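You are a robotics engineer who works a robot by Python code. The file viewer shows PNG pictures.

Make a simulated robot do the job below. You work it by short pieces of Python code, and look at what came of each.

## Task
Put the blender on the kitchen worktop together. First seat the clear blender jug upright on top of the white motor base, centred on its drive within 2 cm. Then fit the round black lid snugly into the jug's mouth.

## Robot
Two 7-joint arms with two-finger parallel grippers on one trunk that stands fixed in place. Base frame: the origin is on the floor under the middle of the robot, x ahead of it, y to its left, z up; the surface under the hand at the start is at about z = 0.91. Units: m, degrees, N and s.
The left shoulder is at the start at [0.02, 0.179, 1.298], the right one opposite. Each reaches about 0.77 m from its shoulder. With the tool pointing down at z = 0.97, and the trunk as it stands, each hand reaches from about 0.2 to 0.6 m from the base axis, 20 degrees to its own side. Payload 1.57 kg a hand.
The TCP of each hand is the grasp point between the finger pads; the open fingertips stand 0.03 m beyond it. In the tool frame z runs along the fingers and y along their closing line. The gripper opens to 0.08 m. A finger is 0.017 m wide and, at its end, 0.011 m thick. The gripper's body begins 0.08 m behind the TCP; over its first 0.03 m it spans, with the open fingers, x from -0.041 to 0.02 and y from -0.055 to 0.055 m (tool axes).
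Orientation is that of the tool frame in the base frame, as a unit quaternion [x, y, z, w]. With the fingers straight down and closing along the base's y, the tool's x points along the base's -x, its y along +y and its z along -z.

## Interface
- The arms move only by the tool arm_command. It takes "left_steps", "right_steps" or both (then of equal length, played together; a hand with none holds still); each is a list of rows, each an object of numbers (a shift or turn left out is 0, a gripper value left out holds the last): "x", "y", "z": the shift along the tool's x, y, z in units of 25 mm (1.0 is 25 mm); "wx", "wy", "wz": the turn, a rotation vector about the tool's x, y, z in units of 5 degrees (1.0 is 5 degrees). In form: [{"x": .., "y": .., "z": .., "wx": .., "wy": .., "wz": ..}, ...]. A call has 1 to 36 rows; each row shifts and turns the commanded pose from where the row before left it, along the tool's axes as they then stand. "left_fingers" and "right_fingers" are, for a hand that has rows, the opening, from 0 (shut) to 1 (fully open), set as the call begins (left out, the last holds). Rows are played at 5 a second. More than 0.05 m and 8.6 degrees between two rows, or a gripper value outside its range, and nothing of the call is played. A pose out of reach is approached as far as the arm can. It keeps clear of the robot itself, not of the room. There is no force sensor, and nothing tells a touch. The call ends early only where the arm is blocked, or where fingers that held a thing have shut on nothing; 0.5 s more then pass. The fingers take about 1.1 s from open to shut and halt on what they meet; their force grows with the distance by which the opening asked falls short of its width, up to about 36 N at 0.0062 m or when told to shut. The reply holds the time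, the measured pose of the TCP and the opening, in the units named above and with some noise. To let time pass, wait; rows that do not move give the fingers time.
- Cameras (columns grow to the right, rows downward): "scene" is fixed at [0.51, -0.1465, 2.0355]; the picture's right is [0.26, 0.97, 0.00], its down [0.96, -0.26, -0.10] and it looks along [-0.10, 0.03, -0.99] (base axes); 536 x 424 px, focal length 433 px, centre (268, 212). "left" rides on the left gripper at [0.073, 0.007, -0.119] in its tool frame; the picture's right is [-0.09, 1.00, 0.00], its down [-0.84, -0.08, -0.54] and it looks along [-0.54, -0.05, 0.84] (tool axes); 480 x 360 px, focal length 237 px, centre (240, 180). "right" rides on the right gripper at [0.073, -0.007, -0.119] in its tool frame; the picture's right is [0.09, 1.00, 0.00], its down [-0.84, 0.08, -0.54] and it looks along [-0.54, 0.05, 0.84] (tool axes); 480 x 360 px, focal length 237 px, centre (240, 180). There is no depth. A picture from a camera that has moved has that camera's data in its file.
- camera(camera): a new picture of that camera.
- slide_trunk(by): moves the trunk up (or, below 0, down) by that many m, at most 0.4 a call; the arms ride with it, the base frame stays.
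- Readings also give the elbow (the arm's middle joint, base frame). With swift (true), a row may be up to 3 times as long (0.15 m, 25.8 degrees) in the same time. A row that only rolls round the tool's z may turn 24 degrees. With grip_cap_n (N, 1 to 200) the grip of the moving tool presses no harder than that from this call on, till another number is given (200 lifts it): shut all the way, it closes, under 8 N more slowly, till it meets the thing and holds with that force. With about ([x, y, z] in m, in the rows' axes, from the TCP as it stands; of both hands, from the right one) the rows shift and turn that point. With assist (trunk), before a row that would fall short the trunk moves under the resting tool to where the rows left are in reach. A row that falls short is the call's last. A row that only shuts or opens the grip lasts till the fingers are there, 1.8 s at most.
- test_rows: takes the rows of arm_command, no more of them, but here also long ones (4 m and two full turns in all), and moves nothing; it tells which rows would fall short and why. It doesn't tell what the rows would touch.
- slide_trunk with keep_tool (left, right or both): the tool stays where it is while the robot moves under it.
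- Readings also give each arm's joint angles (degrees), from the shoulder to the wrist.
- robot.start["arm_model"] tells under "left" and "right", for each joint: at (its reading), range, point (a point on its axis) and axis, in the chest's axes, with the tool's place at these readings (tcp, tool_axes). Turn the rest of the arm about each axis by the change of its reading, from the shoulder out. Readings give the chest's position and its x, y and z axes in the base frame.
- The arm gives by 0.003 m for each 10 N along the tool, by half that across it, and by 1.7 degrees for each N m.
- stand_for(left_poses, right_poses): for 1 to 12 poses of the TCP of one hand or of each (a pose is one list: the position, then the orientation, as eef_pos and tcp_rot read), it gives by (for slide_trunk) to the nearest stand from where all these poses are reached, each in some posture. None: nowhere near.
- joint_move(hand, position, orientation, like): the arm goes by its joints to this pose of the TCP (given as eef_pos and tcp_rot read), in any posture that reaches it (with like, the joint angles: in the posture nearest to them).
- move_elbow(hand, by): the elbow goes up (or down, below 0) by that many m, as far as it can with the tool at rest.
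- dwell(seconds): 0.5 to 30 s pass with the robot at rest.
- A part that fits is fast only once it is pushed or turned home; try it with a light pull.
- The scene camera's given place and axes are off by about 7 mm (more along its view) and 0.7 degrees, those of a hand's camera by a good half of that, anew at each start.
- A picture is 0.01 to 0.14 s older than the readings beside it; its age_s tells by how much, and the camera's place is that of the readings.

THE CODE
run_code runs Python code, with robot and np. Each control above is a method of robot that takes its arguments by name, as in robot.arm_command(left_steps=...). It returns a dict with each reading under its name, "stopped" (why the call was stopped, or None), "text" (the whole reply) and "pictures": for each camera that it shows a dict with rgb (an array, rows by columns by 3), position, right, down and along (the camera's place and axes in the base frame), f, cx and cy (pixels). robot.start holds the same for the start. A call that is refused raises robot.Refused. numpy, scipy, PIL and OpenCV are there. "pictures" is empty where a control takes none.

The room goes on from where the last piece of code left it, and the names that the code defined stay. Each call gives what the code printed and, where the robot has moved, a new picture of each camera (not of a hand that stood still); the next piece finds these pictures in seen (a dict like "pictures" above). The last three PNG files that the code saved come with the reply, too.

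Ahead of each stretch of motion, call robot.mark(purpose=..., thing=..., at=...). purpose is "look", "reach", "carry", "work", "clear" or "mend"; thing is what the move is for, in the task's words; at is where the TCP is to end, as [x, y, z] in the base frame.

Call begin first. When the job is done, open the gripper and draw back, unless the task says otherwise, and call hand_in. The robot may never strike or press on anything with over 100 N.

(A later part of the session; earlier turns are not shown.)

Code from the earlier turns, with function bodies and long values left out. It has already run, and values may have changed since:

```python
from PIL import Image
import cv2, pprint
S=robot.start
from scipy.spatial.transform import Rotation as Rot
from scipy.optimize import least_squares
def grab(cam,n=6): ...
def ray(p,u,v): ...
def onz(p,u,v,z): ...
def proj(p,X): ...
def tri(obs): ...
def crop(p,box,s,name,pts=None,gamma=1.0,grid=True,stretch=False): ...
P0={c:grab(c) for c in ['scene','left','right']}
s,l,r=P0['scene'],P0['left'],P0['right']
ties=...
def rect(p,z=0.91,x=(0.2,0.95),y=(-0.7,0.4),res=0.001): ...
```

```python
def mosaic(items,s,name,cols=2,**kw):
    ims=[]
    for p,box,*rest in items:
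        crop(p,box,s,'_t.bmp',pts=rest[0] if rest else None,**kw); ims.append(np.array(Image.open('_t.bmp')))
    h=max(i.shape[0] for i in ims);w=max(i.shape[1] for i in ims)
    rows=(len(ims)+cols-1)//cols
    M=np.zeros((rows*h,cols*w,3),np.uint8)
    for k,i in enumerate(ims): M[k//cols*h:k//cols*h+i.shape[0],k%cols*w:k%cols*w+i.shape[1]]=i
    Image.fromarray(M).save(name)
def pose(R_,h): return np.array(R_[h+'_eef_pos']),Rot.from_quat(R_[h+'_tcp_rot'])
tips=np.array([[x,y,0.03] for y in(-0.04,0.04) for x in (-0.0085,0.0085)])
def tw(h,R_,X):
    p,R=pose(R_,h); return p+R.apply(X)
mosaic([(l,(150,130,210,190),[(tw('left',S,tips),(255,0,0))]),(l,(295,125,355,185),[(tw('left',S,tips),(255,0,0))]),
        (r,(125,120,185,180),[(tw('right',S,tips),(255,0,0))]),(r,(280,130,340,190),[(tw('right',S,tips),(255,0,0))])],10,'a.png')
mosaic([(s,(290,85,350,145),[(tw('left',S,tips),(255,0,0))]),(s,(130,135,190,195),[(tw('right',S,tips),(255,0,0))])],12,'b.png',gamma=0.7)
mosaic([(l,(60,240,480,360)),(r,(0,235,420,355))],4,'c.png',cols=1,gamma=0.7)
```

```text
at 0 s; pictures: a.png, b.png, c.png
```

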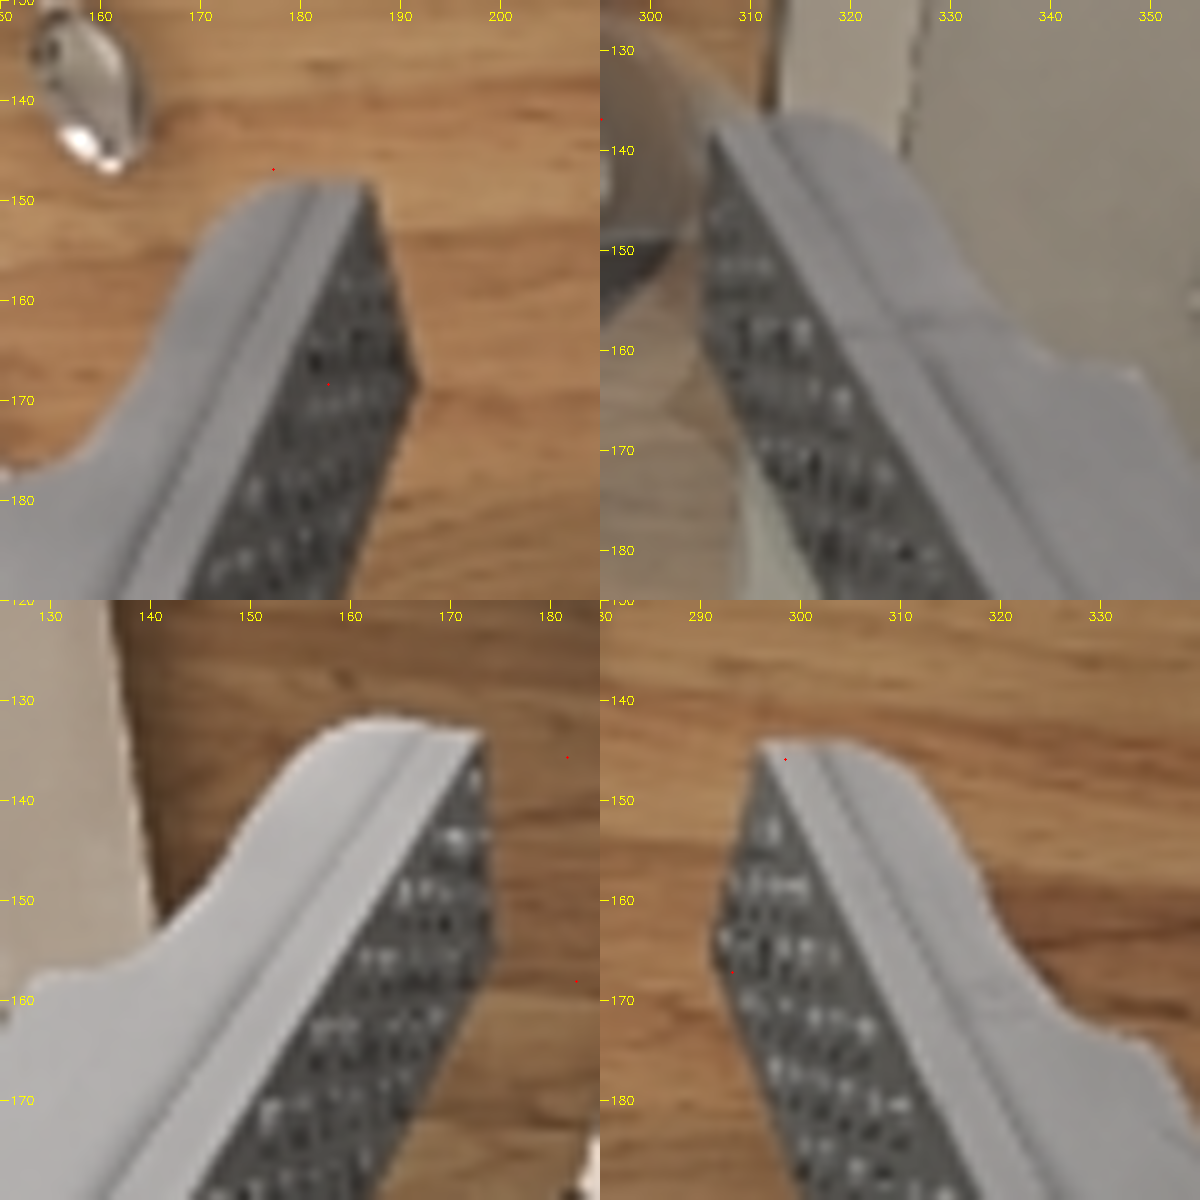

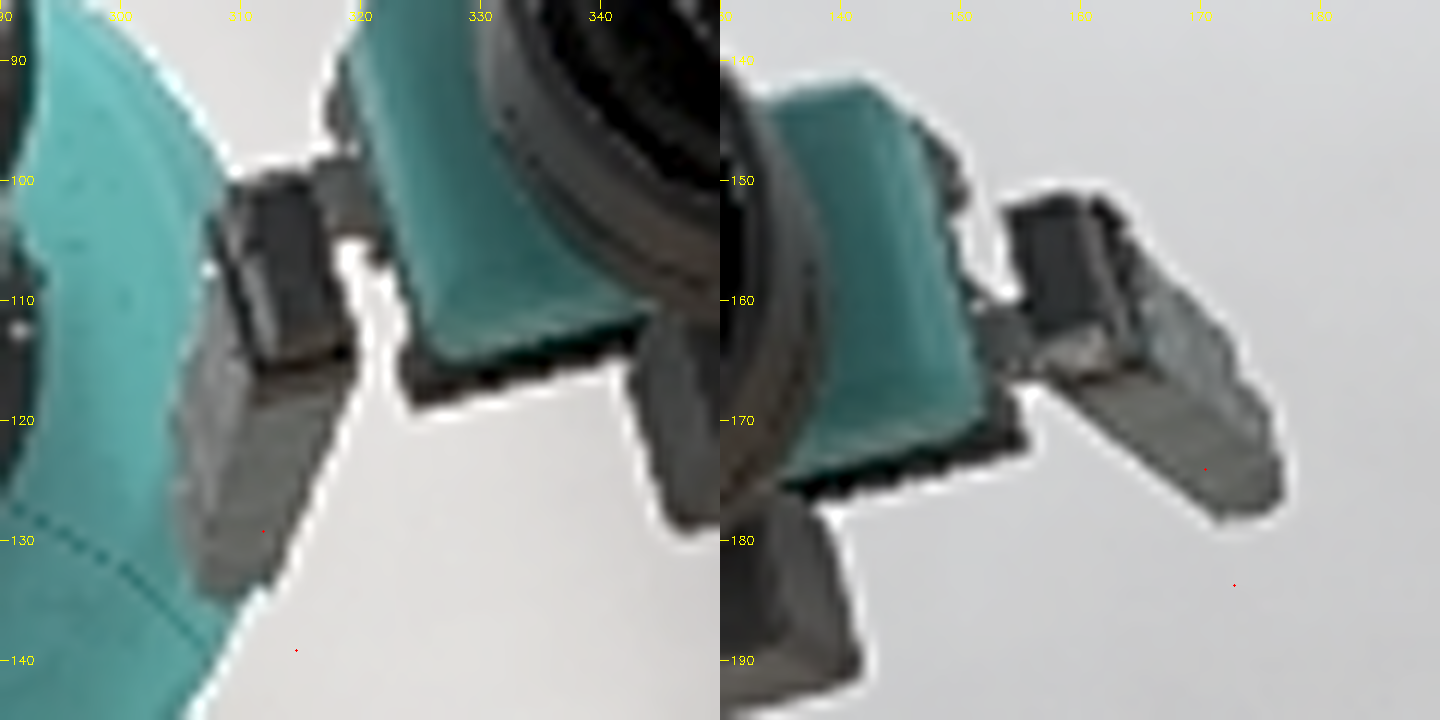

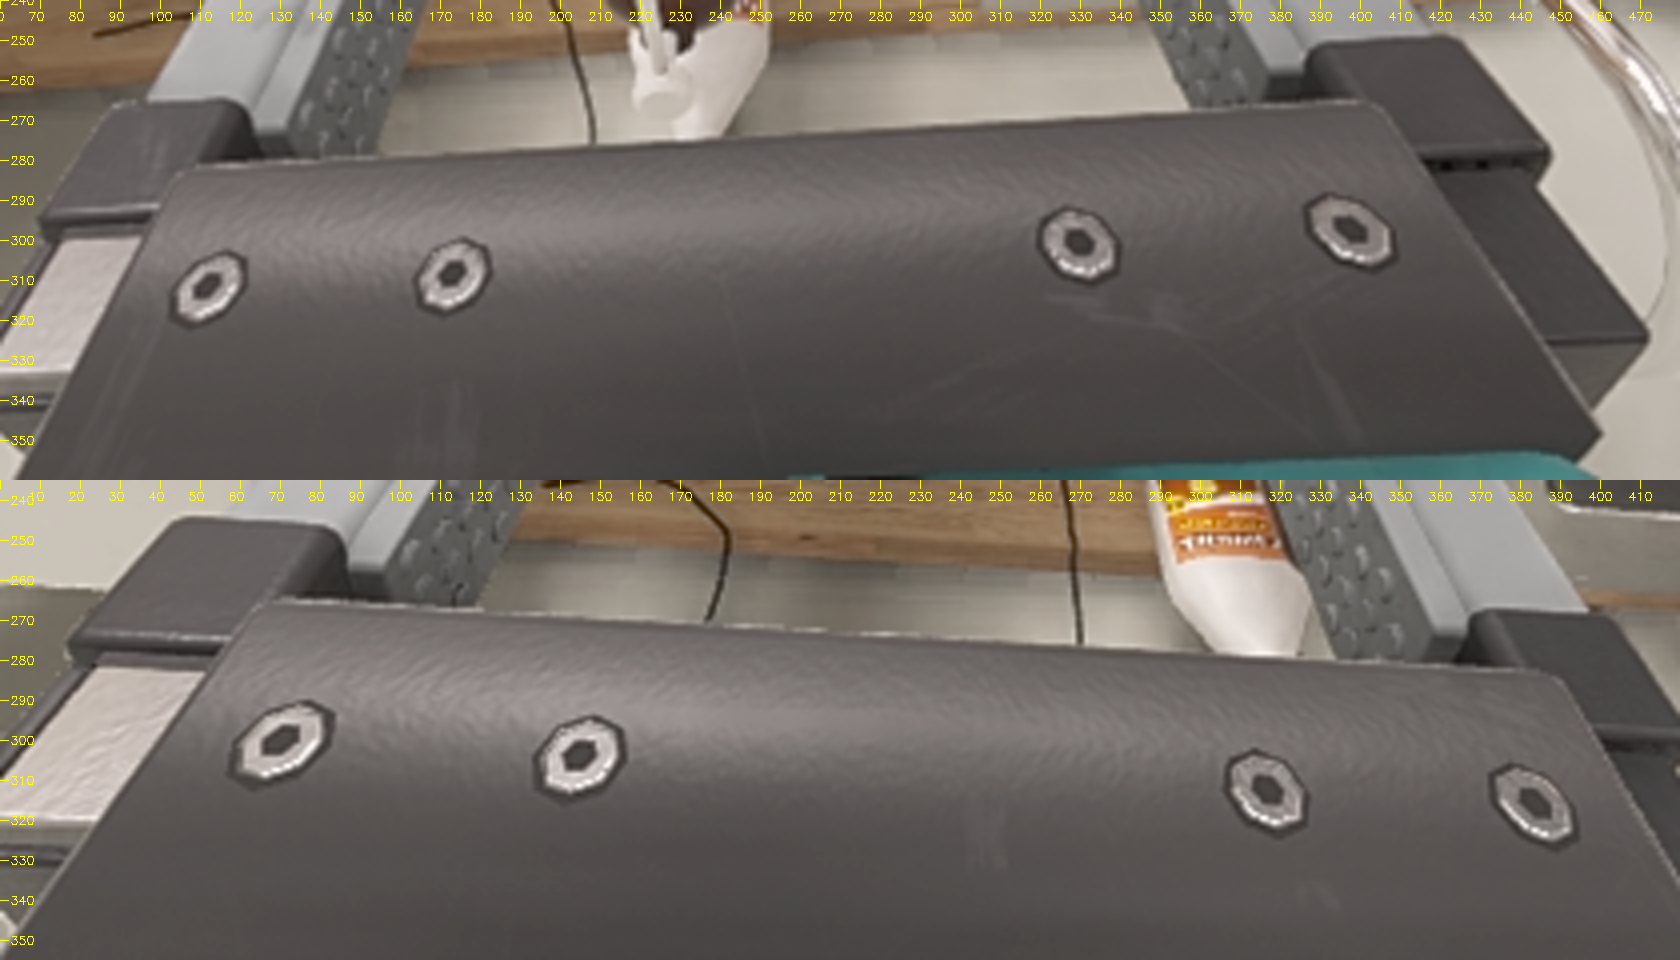

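```python
def corr(p,c):
    q=dict(p); M=np.stack([p['right'],p['down'],p['along']],1)
    U,_,Vt=np.linalg.svd(M); M=U@Vt
    q['position']=np.array(p['position'])+M@c[:3]
    M2=M@Rot.from_rotvec(c[3:6]).as_matrix()
    q['right'],q['down'],q['along']=M2.T
    return q
def g_(im):
    a=cv2.cvtColor(im,cv2.COLOR_RGB2GRAY).astype(np.float32)
    return cv2.GaussianBlur(a,(0,0),1.5)-cv2.GaussianBlur(a,(0,0),10)
def wood(im):
    h=cv2.cvtColor(cv2.GaussianBlur(im,(0,0),1),cv2.COLOR_RGB2HSV)
    return (h[...,0]>7)&(h[...,0]<20)&(h[...,1]>85)&(h[...,2]>60)
def plane_ties(pa,pb,z=0.91,w=24,sr=25,thr=0.8,step=24):
    A,B=rect(pa,z),rect(pb,z); ga,gb=g_(A),g_(B); wa,wb=wood(A),wood(B); out=[]
    for i in range(w+sr,A.shape[0]-w-sr,step):
        for j in range(w+sr,A.shape[1]-w-sr,step):
            if wa[i-w-5:i+w+5,j-w-5:j+w+5].mean()<0.995: continue
            m=cv2.matchTemplate(gb[i-w-sr:i+w+sr,j-w-sr:j+w+sr],ga[i-w:i+w,j-w:j+w],cv2.TM_CCOEFF_NORMED)
            a,b=np.unravel_index(m.argmax(),m.shape)
            if m.max()<thr or min(a,b)<1 or max(a,b)>=2*sr: continue
            if wb[max(0,i+a-sr-w-5):i+a-sr+w+5,max(0,j+b-sr-w-5):j+b-sr+w+5].mean()<0.995: continue
            da=0.5*(m[a-1,b]-m[a+1,b])/(m[a-1,b]-2*m[a,b]+m[a+1,b]); db=0.5*(m[a,b-1]-m[a,b+1])/(m[a,b-1]-2*m[a,b]+m[a,b+1])
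            Xa=[0.2+i*.001,-0.7+j*.001,z]; Xb=[0.2+(i+a+da-sr)*.001,-0.7+(j+b+db-sr)*.001,z]
            out.append((*proj(pa,Xa)[0],*proj(pb,Xb)[0]))
    return np.array(out)
T={('scene','left'):plane_ties(s,l),('scene','right'):plane_ties(s,r),('left','right'):plane_ties(l,r)}
print({k:len(v) for k,v in T.items()})
def onzv(p,uv,z):
    d=np.array(p['along'])+np.outer((uv[:,0]-p['cx'])/p['f'],p['right'])+np.outer((uv[:,1]-p['cy'])/p['f'],p['down'])
    o=np.array(p['position']); return o+d*((z-o[2])/d[:,2])[:,None]
tipobs={'left':[(192,168.5),(186.8,148.2),(305.2,159.3),(306,137.6)],'right':[(174.6,155.3),(173.3,133.2),(291,165.8),(296,144)]}
scr={'left':[(112,311.5),(173.2,308),(329.7,300.6),(397.4,297.3)],'right':[(70.2,300.2),(145,303.6),(316.6,312.4),(383.2,315.8)]}
def res0(x):
    C={'scene':corr(s,x[0:6]),'left':corr(l,x[6:12]),'right':corr(r,x[12:18])}; zt=x[18]
    tx,ty,tz=x[19:22]; sx,sz,y1,y2=x[22:26]; off={'left':x[26:29],'right':x[29:32]}
    R_=[x[0:2]/0.007,x[2:3]/0.012,x[3:6]/np.radians(0.7),x[6:9]/0.004,x[9:12]/np.radians(.4),x[12:15]/0.004,x[15:18]/np.radians(.4),[(zt-0.91)/0.005],
        [(tx-0.0085)/0.0005,(ty-0.04)/0.0007,(tz-0.03)/0.002,(sx-0.02)/0.003],x[26:32]/0.0007]
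    tp=np.array([[a,b,tz] for b in(-ty,ty) for a in (-tx,tx)])
    for h in ['left','right']:
        R_.append(((proj(C[h],tw(h,S,tp)+off[h])-tipobs[h])/0.5).ravel())
        R_.append(((proj(C[h],tw(h,S,np.array([[sx,y,sz] for y in(-y1,-y2,y2,y1)]))+off[h])-scr[h])/0.4).ravel())
    R_.append((proj(C['scene'],tw('left',S,tp[0])+off['left'])[0]-(312.6,134.4))/0.7)
    R_.append((proj(C['scene'],tw('right',S,tp[2])+off['right'])[0]-(171.2,178.8))/0.7)
    for (a,b),t in T.items():
        d=(onzv(C[a],t[:,:2],zt)-onzv(C[b],t[:,2:],zt))[:,:2]/[0.001,0.002]
        R_.append((d/np.sqrt(1+np.abs(d)/2)).ravel())
    for k,v in ties.items():
        ob=[(C[c],*uv) for c,uv in zip(['scene','left','right'],v)]
        X=tri(ob)[0]
        R_.append(np.concatenate([(proj(p,X)[0]-[u,v])/0.5 for p,u,v in ob]))
    return np.concatenate(R_)
x0=np.zeros(32);x0[18:26]=[0.91,0.0085,0.04,0.03,0.02,-0.085,0.036,0.02]
sol=least_squares(res0,x0,x_scale=0.001); X=sol.x
np.set_printoptions(precision=4,suppress=True,linewidth=150)
sd=np.sqrt(np.diag(np.linalg.inv(sol.jac.T@sol.jac)))
print(X,sd,sol.cost,len(sol.fun),sol.fun[:70],sep='\n')
CAL={'scene':X[0:6],'left':X[6:12],'right':X[12:18]}
sc,lc,rc=[corr(P0[c],CAL[c]) for c in ['scene','left','right']]
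for k,v in ties.items():
    print(k,*tri([(p,*uv) for p,uv in zip([sc,lc,rc],v)]))
```

```text
{('scene', 'left'): 159, ('scene', 'right'): 134, ('left', 'right'): 110}
[-0.0004  0.0012  0.0009 -0.0088  0.0047 -0.0029 -0.0059  0.0001 -0.0018  0.0024 -0.0068  0.0023  0.0023  0.0015  0.0046  0.0014  0.0069 -0.0004
  0.9107  0.0082  0.0408  0.0297  0.0199 -0.0893  0.0332  0.0182 -0.0003  0.0001 -0.0002  0.0002  0.      0.0002]
[0.0019 0.0024 0.0028 0.0027 0.0019 0.0015 0.0007 0.001  0.0016 0.0012 0.0012 0.0012 0.0007 0.001  0.0016 0.0012 0.0013 0.0012 0.0024 0.0001 0.0003
 0.0016 0.0018 0.0019 0.0012 0.0006 0.0006 0.0007 0.0006 0.0006 0.0007 0.0006]
34.24797169506826
907
[-0.0566  0.1724  0.0742 -0.7195  0.3812 -0.2387 -1.4672  0.0153 -0.4414  0.3402 -0.9675  0.323   0.5848  0.3794  1.154   0.1948  0.9879 -0.058
  0.1427 -0.5346  1.1111 -0.1537 -0.0268 -0.3825  0.1447 -0.2463  0.2755  0.0005  0.3001 -0.1364  0.2814  0.4961 -0.2459 -0.577  -0.0861  0.2932
 -0.0197  0.1142 -0.2054 -0.089   0.8991 -0.1594 -0.1745  0.0732 -0.405   0.0272  0.7666 -0.0532 -0.1001 -0.105  -0.6827  0.2666  0.1681  0.3061
 -0.6645 -0.3399  0.317  -0.3313  0.1447  0.3219  0.1493  0.2354 -0.1308  0.0853 -0.2179  0.1005 -0.04    0.0119 -0.041  -0.0359]
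drive [ 0.6376 -0.3461  1.0601] [array([-0., -0.]), array([0., 0.]), array([-0., -0.])]
knob [ 0.3856 -0.4047  0.9451] [array([-0.1, -0.2]), array([0.2, 0.1]), array([-0. ,  0.1])]
spoontip [ 0.5063 -0.2152  0.9239] [array([-0.2, -0.1]), array([ 0.1, -0.1]), array([-0. ,  0.2])]
spoonend [ 0.3679 -0.226   0.9116] [array([-0.5,  0.4]), array([-0. , -0.5]), array([0.5, 0.3])]
knot [0.7001 0.1306 0.9093] [array([0. , 0.1]), array([-0.1, -0. ]), array([ 0.1, -0.1])]
knot2 [ 0.4965 -0.4872  0.9092] [array([0., 0.]), array([-0.1, -0. ]), array([ 0., -0.])]
at 0 s; pictures: none, as the robot has not moved
```

```python
def circ(c,rad,n=120):
    a=np.linspace(0,2*np.pi,n,endpoint=False); return np.array(c)+rad*np.stack([np.cos(a),np.sin(a),0*a],1)
def fitc(obs,x0,z=None):
    def f(x):
        zz=x[2] if z is None else z
        return np.concatenate([np.linalg.norm(onzv(p,np.array(uv,float),zz)[:,:2]-x[:2],axis=1)-x[3] for p,uv in obs]+[[1e-4*(x[2]-x0[2])]])
    o=least_squares(f,x0); return o.x,np.round(o.fun*1000,1)
rim=fitc([(sc,[(381,193.3),(413.4,224),(382,258),(349,226),(360,201),(400,200.7),(398,252.7),(408.5,243),(360,250.5)]),
          (lc,[(295,208.8),(280,205.7),(270,198),(276,158.3),(290,150.3),(300,148),(315,204),(268,168)]),
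          (rc,[(430,232.7),(450,229),(470,218.5),(415,228),(408,215),(470,175.5)])],[0.51,0.1,1.13,0.065]); print('rim',rim)
foot=fitc([(lc,[(284,119.8),(270,126),(264.3,135),(294,122.5),(276,121.7)]),(rc,[(396,138.2),(380,144.5),(369,160),(371,166),(373,151),(404,141)])],[0.51,0.1,0.91,0.045],z=0.912); print('foot',foot)
foot2=fitc([(lc,[(285,123.8),(283,161),(265,143),(305,142),(275,159.5),(298,154.5)]),(rc,[(400,143.4),(375,167),(388,179),(417,155),(405,173.5)]),(sc,[(383,229),(363,209.3),(363,249)])],[0.51,0.1,0.94,0.045]); print('foot top',foot2)
print('blade',tri([(sc,363,229.5),(lc,284.3,142.3),(rc,395.5,161.3)]))
lid=fitc([(sc,[(127,231),(185,230),(156,202.6),(156,259.7),(135,250.5),(176,250.7)]),(lc,[(36,98),(81,137.7),(50,124),(58,76.4)]),(rc,[(156.7,79),(195,118.7),(226,86),(187,46.4),(170,110.5)])],[0.385,-0.405,0.93,0.07]); print('lid',lid)
knob=fitc([(sc,[(144.3,230.5),(164,230.5),(154,220.6),(154,240.3)]),(lc,[(53.8,107),(69,122),(62,99.3),(76.7,114)]),(rc,[(177.7,85),(202.3,87),(189,73),(191,99.3)])],[0.385,-0.405,0.945,0.025]); print('knob',knob)
print('handle top end',tri([(sc,347.3,240.5),(lc,258.8,181.8),(rc,400,199.5)]))
print('handle low end',tri([(lc,258.3,157.2),(rc,377.5,172)]))
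print('handle top corner',tri([(lc,244.8,181.3),(rc,378,196)]))
print('handle low corner',tri([(lc,244.2,164.5),(rc,364.5,177.5)]))
print('pump top',tri([(sc,334.3,317.3),(lc,226,264.5)]), 'spout',tri([(sc,321.5,271),(lc,220,226)]))
cx,cy=rim[0][:2]
pts=[(circ(rim[0][:3],rim[0][3]),(255,0,0)),(circ([*foot[0][:2],0.912],foot[0][3]),(0,255,0)),(circ(foot2[0][:3],foot2[0][3]),(0,255,255))]
crop(sc,(310,180,430,280),8,'a.png',pts)
crop(lc,(225,105,345,225),8,'b.png',pts)
crop(rc,(350,125,480,245),8,'c.png',pts)
```

```text
rim (array([0.5189, 0.1052, 1.1163, 0.0683]), array([ 0.4, -0.2,  0.8,  0.9,  0.3, -1.6, -1.3, -0.6,  2.7, -0.2, -1.3, -2.7, -0.6,  0.5,  1.1,  0.5, -1.7,  1.6,  0.8,  0.2, -0.4,  0.3,  0.2,
       -0. ]))
foot (array([0.5174, 0.1049, 0.91  , 0.0496]), array([ 0.9, -0.3,  0.1,  0.4,  0.6,  0.6, -1.4,  1.4, -0.8, -0.1, -1.4,  0. ]))
foot top (array([0.5178, 0.1057, 0.9415, 0.0503]), array([ 0.7,  0.3, -0.6,  0.8,  0.3, -1. ,  0.1, -0.4,  1.2, -0.8, -0.1, -0.2,  0.2, -0.3,  0. ]))
blade (array([0.5177, 0.1058, 0.9385]), [array([-0. , -0.3]), array([0.2, 0.4]), array([-0.3, -0.2])])
lid (array([ 0.3864, -0.4039,  0.9307,  0.0731]), array([ 0.3,  1. , -0.7, -0. , -1.3, -0.6,  0.4, -1.1, -0.6,  0.1, -0.1, -0.8,  0.4, -0.4,  3.2,  0. ]))
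knob (array([ 0.3857, -0.4044,  0.9459,  0.0254]), array([-0.8, -0.5, -0.9, -0.4, -0.3,  1. ,  1.4, -0.6,  0. ,  0. ,  0.6,  0.5,  0. ]))
handle top end (array([0.5301, 0.0311, 1.0914]), [array([-0. , -0.8]), array([0.4, 0.2]), array([-1. ,  0.4])])
handle low end (array([0.525 , 0.0356, 0.9914]), [array([-0. , -0.1]), array([-0. ,  0.1])])
handle top corner (array([0.5381, 0.0011, 1.0719]), [array([-0. , -0.1]), array([-0. ,  0.1])])
handle low corner (array([0.5338, 0.0009, 1.006 ]), [array([0. , 0.1]), array([ 0. , -0.1])])
pump top (array([ 0.6663, -0.0506,  1.1811]), [array([0.3, 0. ]), array([-0.3, -0.1])]) spout (array([ 0.5751, -0.05  ,  1.1647]), [array([-0.3, -0. ]), array([0.3, 0.1])])
at 0 s; pictures: a.png, b.png, c.png
```

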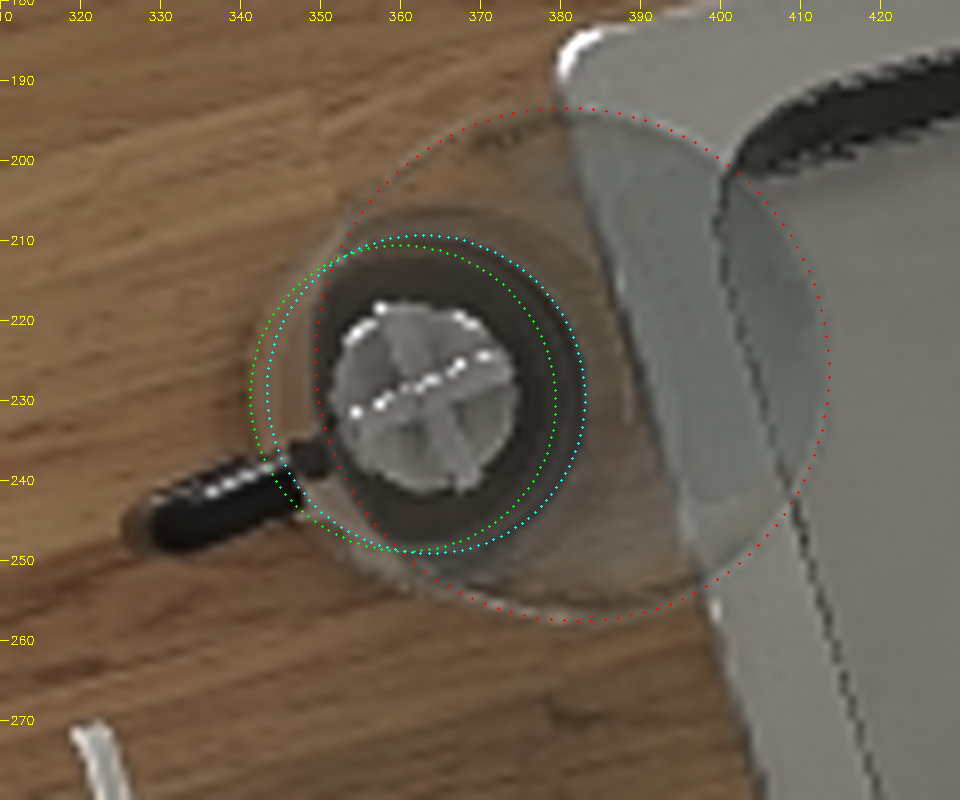

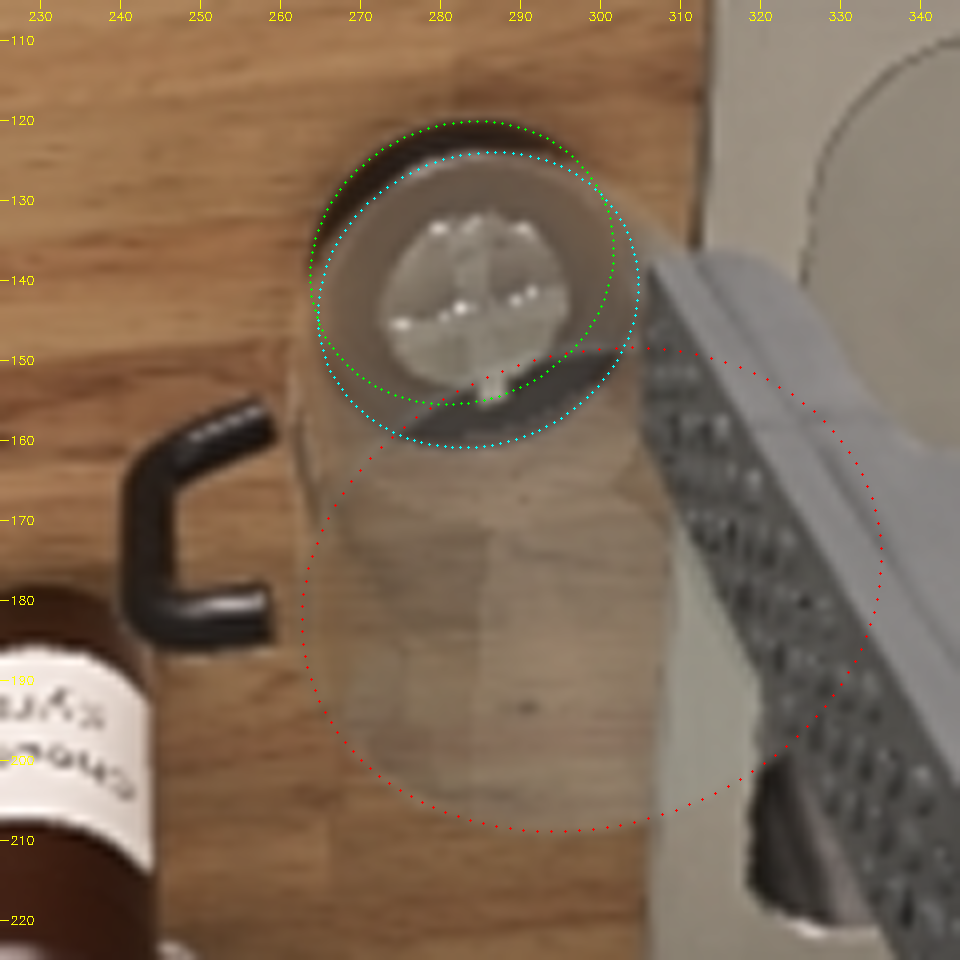

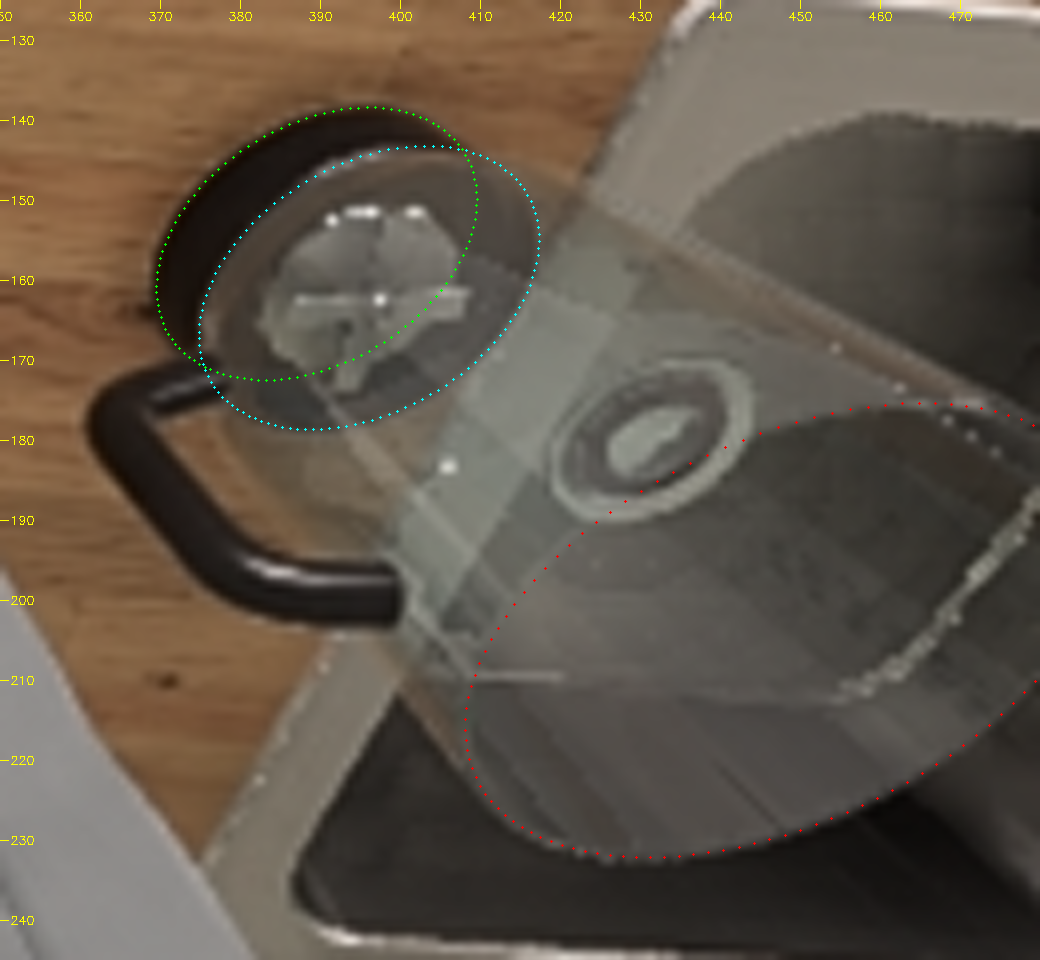

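```python
J0=np.array([0.518,0.1054])
def planeview(p,c,az,rr=(0.04,0.14),zz=(0.96,1.13),res=0.0002):
    Z,Rr=np.meshgrid(np.arange(zz[1],zz[0],-res),np.arange(*rr,res),indexing='ij')
    P=np.stack([c[0]+Rr.ravel()*np.cos(az),c[1]+Rr.ravel()*np.sin(az),Z.ravel()],1)
    uv=proj(p,P)-0.5
    a=cv2.remap(p['rgb'],uv[:,0].reshape(Z.shape).astype(np.float32),uv[:,1].reshape(Z.shape).astype(np.float32),cv2.INTER_CUBIC)
    return a
for azd in np.arange(-84,-76,0.5):
    a,b=[planeview(p,J0,np.radians(azd),rr=(0.078,0.125),zz=(0.975,1.11)).astype(float) for p in (lc,rc)]
    ma,mb=[(x[...,0]-x[...,2])<40 for x in (a,b)]
    print(azd,round((ma&mb).sum()/(ma|mb).sum(),3),end='; ')
def gridv(a,rr=(0.04,0.14),zz=(0.96,1.13),res=0.0002):
    a=a.copy()
    for x in np.arange(rr[0],rr[1],0.01):
        u=int((x-rr[0])/res); cv2.line(a,(u,0),(u,a.shape[0]),(0,200,255),1); cv2.putText(a,'%.2f'%x,(u+2,12),0,0.4,(255,255,0),1)
    for z in np.arange(zz[0],zz[1],0.01):
        v=int((zz[1]-z)/res); cv2.line(a,(0,v),(a.shape[1],v),(0,200,255),1); cv2.putText(a,'%.2f'%z,(2,v-2),0,0.4,(255,255,0),1)
    return a
Image.fromarray(np.hstack([gridv(planeview(p,J0,np.radians(-80.5))) for p in (lc,rc)])).save('a.png')
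print()
for uv,z in [((347.3,240.5),1.09),((331,246),1.07),((328,246.2),1.01),((350,237),0.995)]:
    q=onz(sc,*uv,z); d=q[:2]-J0; print(q,np.hypot(*d),np.degrees(np.arctan2(d[1],d[0])))
crop(sc,(290,260,400,420),6,'b.png',[(circ([0.6663,-0.0506,1.11],0.042),(0,255,0)),(circ([0.6663,-0.0506,0.912],0.042),(255,0,0))])
print('microwave top front corner',tri([(sc,42,196),(rc,0,26.5)]))
o,d=ray(sc,83,376); print(o+d*(-0.547-o[1])/d[1]); o,d=ray(sc,42,181); print(o+d*(-0.547-o[1])/d[1]); print(onz(sc,129,344,0.92))
```

```text
-84.0 0.683; -83.5 0.703; -83.0 0.711; -82.5 0.71; -82.0 0.707; -81.5 0.704; -81.0 0.698; -80.5 0.689; -80.0 0.676; -79.5 0.657; -79.0 0.624; -78.5 0.59; -78.0 0.556; -77.5 0.523; -77.0 0.492; -76.5 0.462; 
[0.5318 0.0309 1.09  ] 0.07572685378571244 -79.53187286376694
[ 0.5346 -0.0037  1.07  ] 0.11033384813196764 -81.33250439913675
[ 0.5347 -0.0017  1.01  ] 0.10842200597211213 -81.12236980047349
[0.5274 0.0574 0.995 ] 0.048911330606943866 -78.86345229861318
microwave top front corner (array([ 0.294 , -0.5398,  1.1959]), [array([0.3, 0.2]), array([-0.9, -0.6])])
[ 0.6493 -0.547   1.176 ]
[ 0.2564 -0.547   1.168 ]
[ 0.6442 -0.5379  0.92  ]
at 0 s; pictures: a.png, b.png
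```

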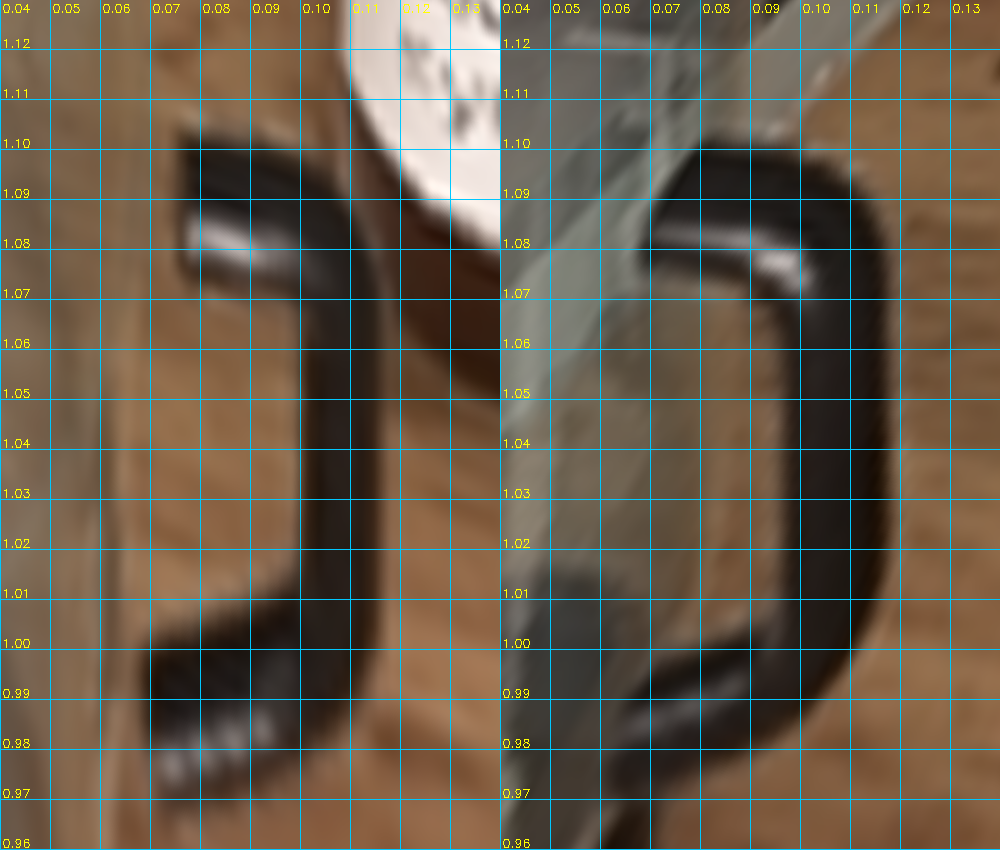

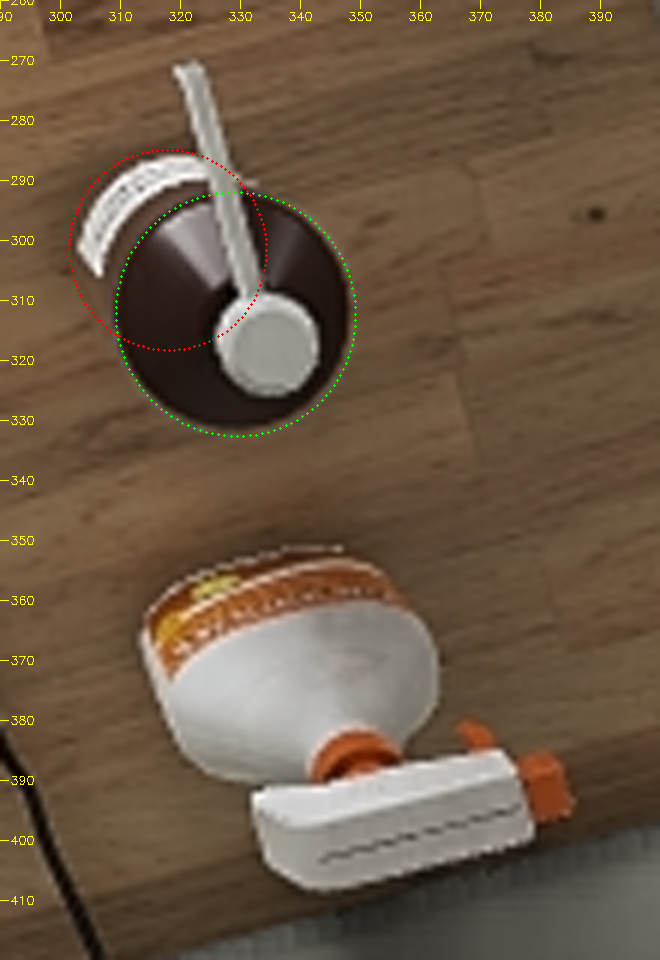

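```python
AM=S['arm_model']
def fk(h,q,zc=1.298):
    m=AM[h]; R=np.eye(3); t=np.zeros(3); pts=[]
    for a,p,q0,qi in zip(m['axis'],m['point'],m['at'],q):
        a=np.array(a)/np.linalg.norm(a); p=np.array(p); pts.append(R@p+t)
        Ri=Rot.from_rotvec(a*np.radians(qi-q0)).as_matrix()
        t=t+R@(p-Ri@p); R=R@Ri
    return R@np.array(m['tcp'])+t+[0,0,zc],Rot.from_matrix(R@np.array(m['tool_axes']).T),np.array(pts)+[0,0,zc]
def ik(h,p,R,q0,zc,w=1e-4):
    lo,hi=np.array(AM[h]['range']).T
    def f(q):
        a,b,_=fk(h,q,zc); return np.r_[a-p,0.3*(b*R.inv()).as_rotvec(),w*np.radians(q-q0)*10]
    o=least_squares(f,np.clip(q0,lo+.1,hi-.1),bounds=(lo,hi)); return o.x,np.linalg.norm(o.fun[:6])
DOWN=Rot.from_quat([0,1,0,0])
def ori(yaw,tilt): # tilt from straight down toward heading yaw
    return Rot.from_euler('z',yaw,degrees=True)*Rot.from_euler('y',-tilt,degrees=True)*DOWN
def hd(y): return np.array([np.cos(np.radians(y)),np.sin(np.radians(y)),0])
DR=np.array([0.6376,-0.3461,1.060])
G=np.r_[J0,1.004]-0.101*hd(99); RG=ori(99,60)
Pl=np.r_[DR[:2],1.004+0.149]-0.101*hd(0); RP=ori(0,60)
LG=np.array([0.386,-0.404,0.938])-0.03*ori(-15,35).apply([0,0,1]); RL=ori(-15,35)
LP=np.r_[DR[:2],1.279]-0.03*RL.apply([0,0,1])
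poses={'pre':(G-0.05*RG.apply([0,0,1]),RG),'G':(G,RG),'Pl':(Pl,RP),'LG':(LG,RL),'LP':(LP,RL),'LP+':(LP+[0,0,.05],RL)}
q0=np.array(S['right_joint angles'])
for k,(p,R) in poses.items():
    print(k,p,robot.stand_for(right_poses=[[*map(float,p),*map(float,R.as_quat())]])['text'])
    for zc in (1.298,1.2,1.13):
        q,e=ik('right',p,R,q0,zc); print('   ',zc,q.round(0),round(e,4),fk('right',q,zc)[2][[3,5]].round(3).tolist())
print(robot.stand_for(right_poses=[[*map(float,p),*map(float,R.as_quat())] for p,R in poses.values()])['text'])
```

```text
pre [ 0.5406 -0.0371  1.029 ] by: None
    1.298 [-66. 145.  44.  90. 164. -38. -89.] 0.1482 [[0.258, -0.328, 1.381], [0.455, -0.192, 1.256]]
    1.2 [-66. 145.  52.  81. 164. -50. -85.] 0.1041 [[0.256, -0.329, 1.286], [0.481, -0.199, 1.212]]
    1.13 [-66. 146.  59.  73. 164. -60. -82.] 0.0783 [[0.259, -0.322, 1.22], [0.499, -0.204, 1.188]]
G [0.5338 0.0056 1.004 ] by: None
    1.298 [-66. 147.  43.  95. 164. -31. -87.] 0.163 [[0.261, -0.322, 1.383], [0.436, -0.169, 1.245]]
    1.2 [-66. 147.  51.  87. 164. -42. -83.] 0.1148 [[0.261, -0.319, 1.288], [0.464, -0.167, 1.195]]
    1.13 [-66. 147.  58.  81. 164. -50. -80.] 0.0869 [[0.261, -0.318, 1.221], [0.482, -0.171, 1.167]]
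Pl [ 0.5366 -0.3461  1.153 ] by: 0.0
    1.298 [-60. 106.  46. 108.  35. -31.  71.] 0.0 [[0.118, -0.453, 1.332], [0.355, -0.346, 1.258]]
    1.2 [-37. 109.  37. 107.  61. -36.  53.] 0.0 [[0.105, -0.448, 1.276], [0.355, -0.346, 1.258]]
    1.13 [-25. 115.  33. 102.  77. -39.  43.] 0.0 [[0.1, -0.436, 1.244], [0.355, -0.346, 1.258]]
LG [ 0.3694 -0.3995  0.9626] by: 0.0
    1.298 [-24.  66.   6. 117.  37. -56.  47.] 0.0 [[-0.001, -0.447, 1.182], [0.253, -0.368, 1.135]]
    1.2 [  5. 106. -31. 126.  50. -41.  71.] 0.0 [[0.038, -0.463, 1.268], [0.253, -0.368, 1.135]]
    1.13 [-27.  74.  37. 127.  61. -80.  41.] 0.0 [[0.011, -0.464, 1.062], [0.253, -0.368, 1.135]]
LP [ 0.621  -0.3416  1.3036] by: 0.2
    1.298 [-54. 147.  49.  49. 111. -63.  25.] 0.0 [[0.238, -0.32, 1.433], [0.505, -0.311, 1.476]]
    1.2 [-60. 147.  90.  40.  81. -84.  20.] 0.0227 [[0.246, -0.314, 1.328], [0.481, -0.311, 1.461]]
    1.13 [-55. 147.  90.  40.  81. -86.  19.] 0.0535 [[0.231, -0.314, 1.281], [0.452, -0.311, 1.437]]
LP+ [ 0.621  -0.3416  1.3536] by: 0.2
    1.298 [-65. 147.  89.  40.  81. -81.  21.] 0.0045 [[0.255, -0.314, 1.409], [0.5, -0.311, 1.523]]
    1.2 [-56. 147.  90.  40.  81. -86.  19.] 0.0442 [[0.236, -0.314, 1.345], [0.46, -0.311, 1.495]]
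    1.13 [-51. 147.  90.  40.  81. -88.  18.] 0.0784 [[0.221, -0.314, 1.294], [0.43, -0.311, 1.465]]
by: None
at 0 s; pictures: scene
```

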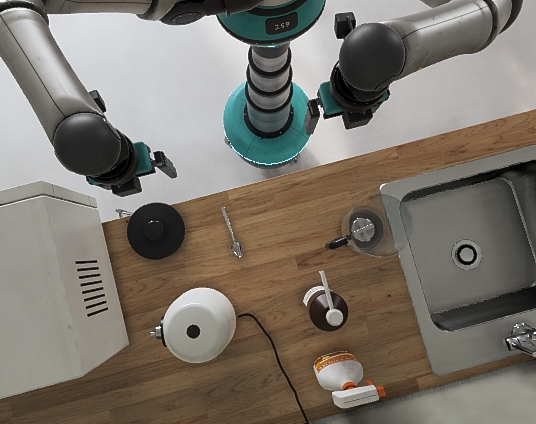

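```python
for e in (2,10,20,30,40,60,90):
    q=q0.copy();q[3]=e;P=fk('right',q)[2];print(e,np.linalg.norm(P[5]-P[1]).round(4),end='; ')
print()
def sf(h,ps):
    return robot.stand_for(**{h+'_poses':[[*map(float,p),*map(float,R.as_quat())] for p,R in ps]})['by']
FLIP=Rot.from_euler('z',180,degrees=True)
rng=np.random.default_rng(0)
def ikall(h,p,R,zc,n=15):
    lo,hi=np.array(AM[h]['range']).T; out=[]
    for _ in range(n):
        q,e=ik(h,p,R,rng.uniform(lo,hi),zc)
        if e<5e-4: out.append(q)
    return out
for fl in (0,1):
    for yaw in (99,85,70,55,40):
        print(fl,yaw,[(t,sf('right',[(G,ori(yaw,t)*(FLIP if fl else Rot.identity()))])) for t in (0,15,30,45,60,75,90)])
for fl in (0,1):
  for zc in (1.1,):
    for q in ikall('right',G,RG*(FLIP if fl else Rot.identity()),zc): print(fl,zc,q.round(0),fk('right',q,zc)[2][3])
```

```text
2 0.5609; 10 0.5628; 20 0.5613; 30 0.5556; 40 0.5456; 60 0.5134; 90 0.4363; 
0 99 [(0, None), (15, None), (30, None), (45, None), (60, None), (75, None), (90, None)]
0 85 [(0, None), (15, -0.1), (30, -0.1), (45, -0.1), (60, -0.2), (75, -0.2), (90, -0.3)]
0 70 [(0, None), (15, -0.1), (30, -0.1), (45, -0.1), (60, -0.2), (75, -0.2), (90, -0.2)]
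0 55 [(0, None), (15, -0.1), (30, -0.1), (45, -0.1), (60, 0.0), (75, -0.1), (90, -0.1)]
0 40 [(0, None), (15, -0.1), (30, -0.1), (45, 0.0), (60, 0.0), (75, 0.0), (90, -0.1)]
1 99 [(0, None), (15, None), (30, None), (45, None), (60, None), (75, None), (90, None)]
1 85 [(0, None), (15, -0.1), (30, -0.1), (45, -0.1), (60, -0.2), (75, -0.2), (90, -0.3)]
1 70 [(0, None), (15, -0.1), (30, -0.1), (45, -0.1), (60, -0.2), (75, -0.2), (90, -0.2)]
1 55 [(0, None), (15, -0.1), (30, -0.1), (45, -0.1), (60, 0.0), (75, -0.1), (90, -0.1)]
1 40 [(0, None), (15, -0.1), (30, -0.1), (45, 0.0), (60, 0.0), (75, 0.0), (90, -0.1)]
0 1.1 [ 108.   11. -147.   43.   26.   78.   77.] [ 0.3021 -0.219   1.1664]
0 1.1 [ 108.  -12.  147.   43.  -89.  -99. -116.] [ 0.3012 -0.1334  1.1665]
0 1.1 [ 106.  -15.  136.   43.  -78. -103. -115.] [ 0.3013 -0.1223  1.157 ]
0 1.1 [108. -12. 147.  43.  91.  99.  64.] [ 0.3013 -0.1336  1.1662]
0 1.1 [ 106.   14. -138.   43. -164.  -76.  -99.] [ 0.3022 -0.2289  1.1588]
0 1.1 [ 106.   14. -138.   43. -164.  -76.  -99.] [ 0.3022 -0.229   1.1588]
0 1.1 [ 106.   14. -138.   43. -164.  -76.  -99.] [ 0.3022 -0.229   1.1588]
0 1.1 [ 73.  10. -30.  43.  94. -97. -71.] [ 0.3041 -0.216   1.0407]
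0 1.1 [ 90.  20. -86.  43. -34.  79.  99.] [ 0.3035 -0.2514  1.0997]
0 1.1 [ 95. -21. 101.  43. 135. 114.  71.] [ 0.3018 -0.1027  1.1181]
1 1.1 [  70.   -0.   -1.   43.   65. -108.  107.] [ 0.3039 -0.1773  1.0293]
1 1.1 [ 85.  19. -74.  43. -45.  82. -78.] [ 0.3037 -0.2491  1.0851]
1 1.1 [  96.   19. -106.   43.  -15.   76.  -88.] [ 0.3031 -0.2491  1.1241]
1 1.1 [ 87.  20. -79.  43. -41.  81. -79.] [ 0.3036 -0.2504  1.0913]
1 1.1 [ 108.  -12.  147.   43.   91.   99. -116.] [ 0.3013 -0.1336  1.1662]
1 1.1 [ 106.   14. -138.   43. -164.  -76.   81.] [ 0.3022 -0.229   1.1588]
1 1.1 [ 108.  -12.  147.   43.   91.   99. -116.] [ 0.3013 -0.1336  1.1663]
1 1.1 [  71.   -1.    2.   43. -118.  109.  -74.] [ 0.3039 -0.1732  1.0296]
at 0 s; pictures: scene
```

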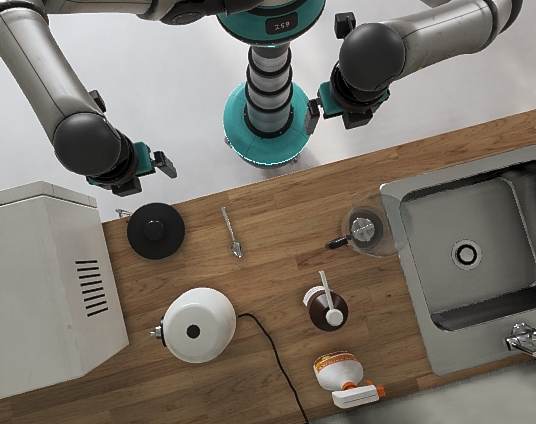

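```python
def row(p0,R0,p1,R1):
    d=R0.inv().apply(np.array(p1)-p0)/0.025; w=np.degrees((R0.inv()*R1).as_rotvec())/5
    return dict(zip(['x','y','z','wx','wy','wz'],map(float,np.r_[d,w])))
pR,RR=pose(S,'right')
for yaw,t in [(99,60),(99,45),(99,30),(95,60),(92,60)]:
    g=np.r_[J0,1.004]-0.101*hd(yaw)
    o=robot.test_rows(right_steps=[row(pR,RR,g,ori(yaw,t))]); print(yaw,t,o['text'],sf('right',[(g,ori(yaw,t))]),'\n')
pL,RLh=pose(S,'left')
for d in (0.52,0.535,0.545,0.555,0.56):
    R_=ori(0,60); p_=np.array([0.02+d,0.179,1.298])+R_.apply([0,0,0.21])
    print(d,robot.test_rows(left_steps=[row(pL,RLh,p_,R_)])['text'])
```

```text
99 60 right hand would fall short: row 1 (row 1: joint 1, 5 at its end (1 is at the shoulder); short by 0.15 m and 34.0 degrees; the last pose is in reach with the trunk moved by -0.05 m; with assist the robot looks for a place from which the rows are in reach) None 

99 45 right hand would fall short: row 1 (row 1: joint 1, 2 at its end (1 is at the shoulder); short by 0.135 m and 29.0 degrees; another posture of the arm reaches the last pose; with assist the robot looks for a place from which the rows are in reach) None 

99 30 right hand would fall short: row 1 (row 1: joint 1, 2 at its end (1 is at the shoulder); short by 0.152 m and 31.0 degrees; another posture of the arm reaches the last pose; with assist the robot looks for a place from which the rows are in reach) None 

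95 60 right hand would fall short: row 1 (row 1: joint 1, 5 at its end (1 is at the shoulder); short by 0.141 m and 31.0 degrees; another posture of the arm reaches the last pose; with assist the robot looks for a place from which the rows are in reach) -0.2 

92 60 right hand would fall short: row 1 (row 1: joint 1, 5 at its end (1 is at the shoulder); short by 0.135 m and 28.0 degrees; another posture of the arm reaches the last pose; with assist the robot looks for a place from which the rows are in reach) -0.2 

0.52 every row is in reach
0.535 every row is in reach
0.545 every row is in reach
0.555 every row is in reach
0.56 every row is in reach
at 0 s; pictures: scene
```

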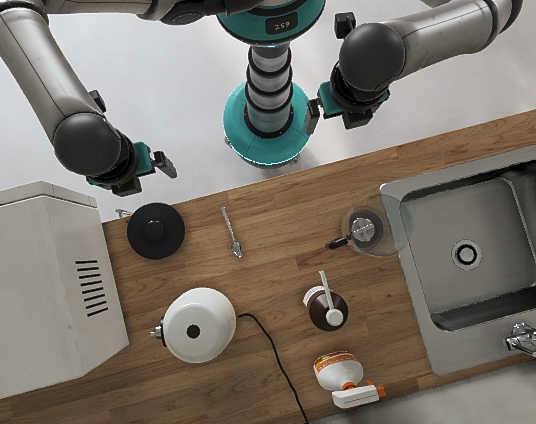

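```python
qg,e=ik('right',G,RG,np.array([75,17,-55,43,120,-88,-75.]),1.15); print('grasp',qg.round(0),e,fk('right',qg,1.15)[2][3])
W1=np.array([0.48,-0.085,1.225]); RW1=ori(78,55)
for seed in ([70,35,-55,80,110,-65,-60],[90,35,-85,80,135,-60,-60],[55,30,-35,80,95,-75,-50]):
    q1,e=ik('right',W1,RW1,np.array(seed,float),1.298); print(q1.round(0),e)
    for t in np.linspace(0,1,9):
        p,R,P=fk('right',q0+(q1-q0)*t); print('  ',p.round(3),'z',R.apply([0,0,1]).round(2),'elbow',P[3].round(2),'wrist',P[5].round(2))
```

```text
grasp [ 75.  16. -56.  42. 117. -85. -79.] 7.831293201024475e-07 [ 0.3003 -0.2379  1.09  ]
[ 72.  48. -54.  91. 113. -69. -41.] 3.2157315407878038e-06
   [ 0.344 -0.309  1.349] z [ 0. -0. -1.] elbow [ 0.09 -0.38  1.5 ] wrist [ 0.34 -0.31  1.56]
   [ 0.336 -0.365  1.336] z [ 0.12  0.14 -0.98] elbow [ 0.05 -0.42  1.47] wrist [ 0.31 -0.39  1.54]
   [ 0.335 -0.399  1.305] z [ 0.23  0.27 -0.93] elbow [ 0.03 -0.45  1.42] wrist [ 0.29 -0.46  1.5 ]
   [ 0.347 -0.407  1.266] z [ 0.31  0.4  -0.86] elbow [ 0.03 -0.46  1.36] wrist [ 0.28 -0.49  1.45]
   [ 0.374 -0.386  1.229] z [ 0.35  0.53 -0.77] elbow [ 0.04 -0.47  1.31] wrist [ 0.3  -0.5   1.39]
   [ 0.41  -0.338  1.204] z [ 0.35  0.64 -0.69] elbow [ 0.08 -0.46  1.27] wrist [ 0.34 -0.47  1.35]
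   [ 0.446 -0.266  1.197] z [ 0.31  0.73 -0.61] elbow [ 0.12 -0.45  1.24] wrist [ 0.38 -0.42  1.33]
   [ 0.472 -0.179  1.206] z [ 0.24  0.78 -0.57] elbow [ 0.18 -0.42  1.24] wrist [ 0.42 -0.34  1.33]
   [ 0.48  -0.085  1.225] z [ 0.17  0.8  -0.57] elbow [ 0.23 -0.38  1.25] wrist [ 0.44 -0.25  1.35]
[ 94.  53. -86.  91. 132. -56. -50.] 3.539857004152594e-06
   [ 0.344 -0.309  1.349] z [ 0. -0. -1.] elbow [ 0.09 -0.38  1.5 ] wrist [ 0.34 -0.31  1.56]
   [ 0.334 -0.367  1.336] z [ 0.14  0.16 -0.98] elbow [ 0.04 -0.42  1.47] wrist [ 0.3  -0.4   1.54]
   [ 0.332 -0.401  1.305] z [ 0.26  0.33 -0.91] elbow [ 0.02 -0.45  1.42] wrist [ 0.28 -0.47  1.5 ]
   [ 0.347 -0.404  1.265] z [ 0.35  0.48 -0.81] elbow [ 0.02 -0.46  1.37] wrist [ 0.27 -0.51  1.43]
   [ 0.378 -0.376  1.23 ] z [ 0.38  0.61 -0.69] elbow [ 0.04 -0.47  1.32] wrist [ 0.3  -0.5   1.37]
   [ 0.417 -0.319  1.21 ] z [ 0.37  0.72 -0.59] elbow [ 0.07 -0.47  1.28] wrist [ 0.34 -0.47  1.33]
   [ 0.451 -0.244  1.207] z [ 0.31  0.79 -0.53] elbow [ 0.12 -0.45  1.27] wrist [ 0.39 -0.41  1.32]
   [ 0.472 -0.161  1.215] z [ 0.23  0.82 -0.52] elbow [ 0.17 -0.43  1.28] wrist [ 0.42 -0.33  1.32]
   [ 0.48  -0.085  1.225] z [ 0.17  0.8  -0.57] elbow [ 0.22 -0.4   1.31] wrist [ 0.44 -0.25  1.35]
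[ 60.  39. -32.  91.  99. -83. -37.] 2.290352633439778e-06
   [ 0.344 -0.309  1.349] z [ 0. -0. -1.] elbow [ 0.09 -0.38  1.5 ] wrist [ 0.34 -0.31  1.56]
   [ 0.336 -0.365  1.335] z [ 0.11  0.13 -0.99] elbow [ 0.06 -0.42  1.46] wrist [ 0.31 -0.39  1.54]
   [ 0.334 -0.4    1.303] z [ 0.21  0.25 -0.95] elbow [ 0.04 -0.45  1.41] wrist [ 0.29 -0.45  1.5 ]
   [ 0.344 -0.409  1.262] z [ 0.28  0.38 -0.88] elbow [ 0.04 -0.47  1.35] wrist [ 0.29 -0.49  1.45]
   [ 0.369 -0.39   1.223] z [ 0.31  0.5  -0.81] elbow [ 0.05 -0.47  1.29] wrist [ 0.3  -0.49  1.39]
   [ 0.404 -0.344  1.195] z [ 0.32  0.61 -0.73] elbow [ 0.09 -0.46  1.24] wrist [ 0.34 -0.47  1.35]
   [ 0.441 -0.273  1.186] z [ 0.29  0.7  -0.65] elbow [ 0.13 -0.43  1.21] wrist [ 0.38 -0.42  1.32]
   [ 0.469 -0.185  1.197] z [ 0.24  0.76 -0.6 ] elbow [ 0.19 -0.4   1.2 ] wrist [ 0.42 -0.35  1.32]
   [ 0.48  -0.085  1.225] z [ 0.17  0.8  -0.57] elbow [ 0.24 -0.35  1.2 ] wrist [ 0.44 -0.25  1.35]
at 0 s; pictures: none, as the robot has not moved
```

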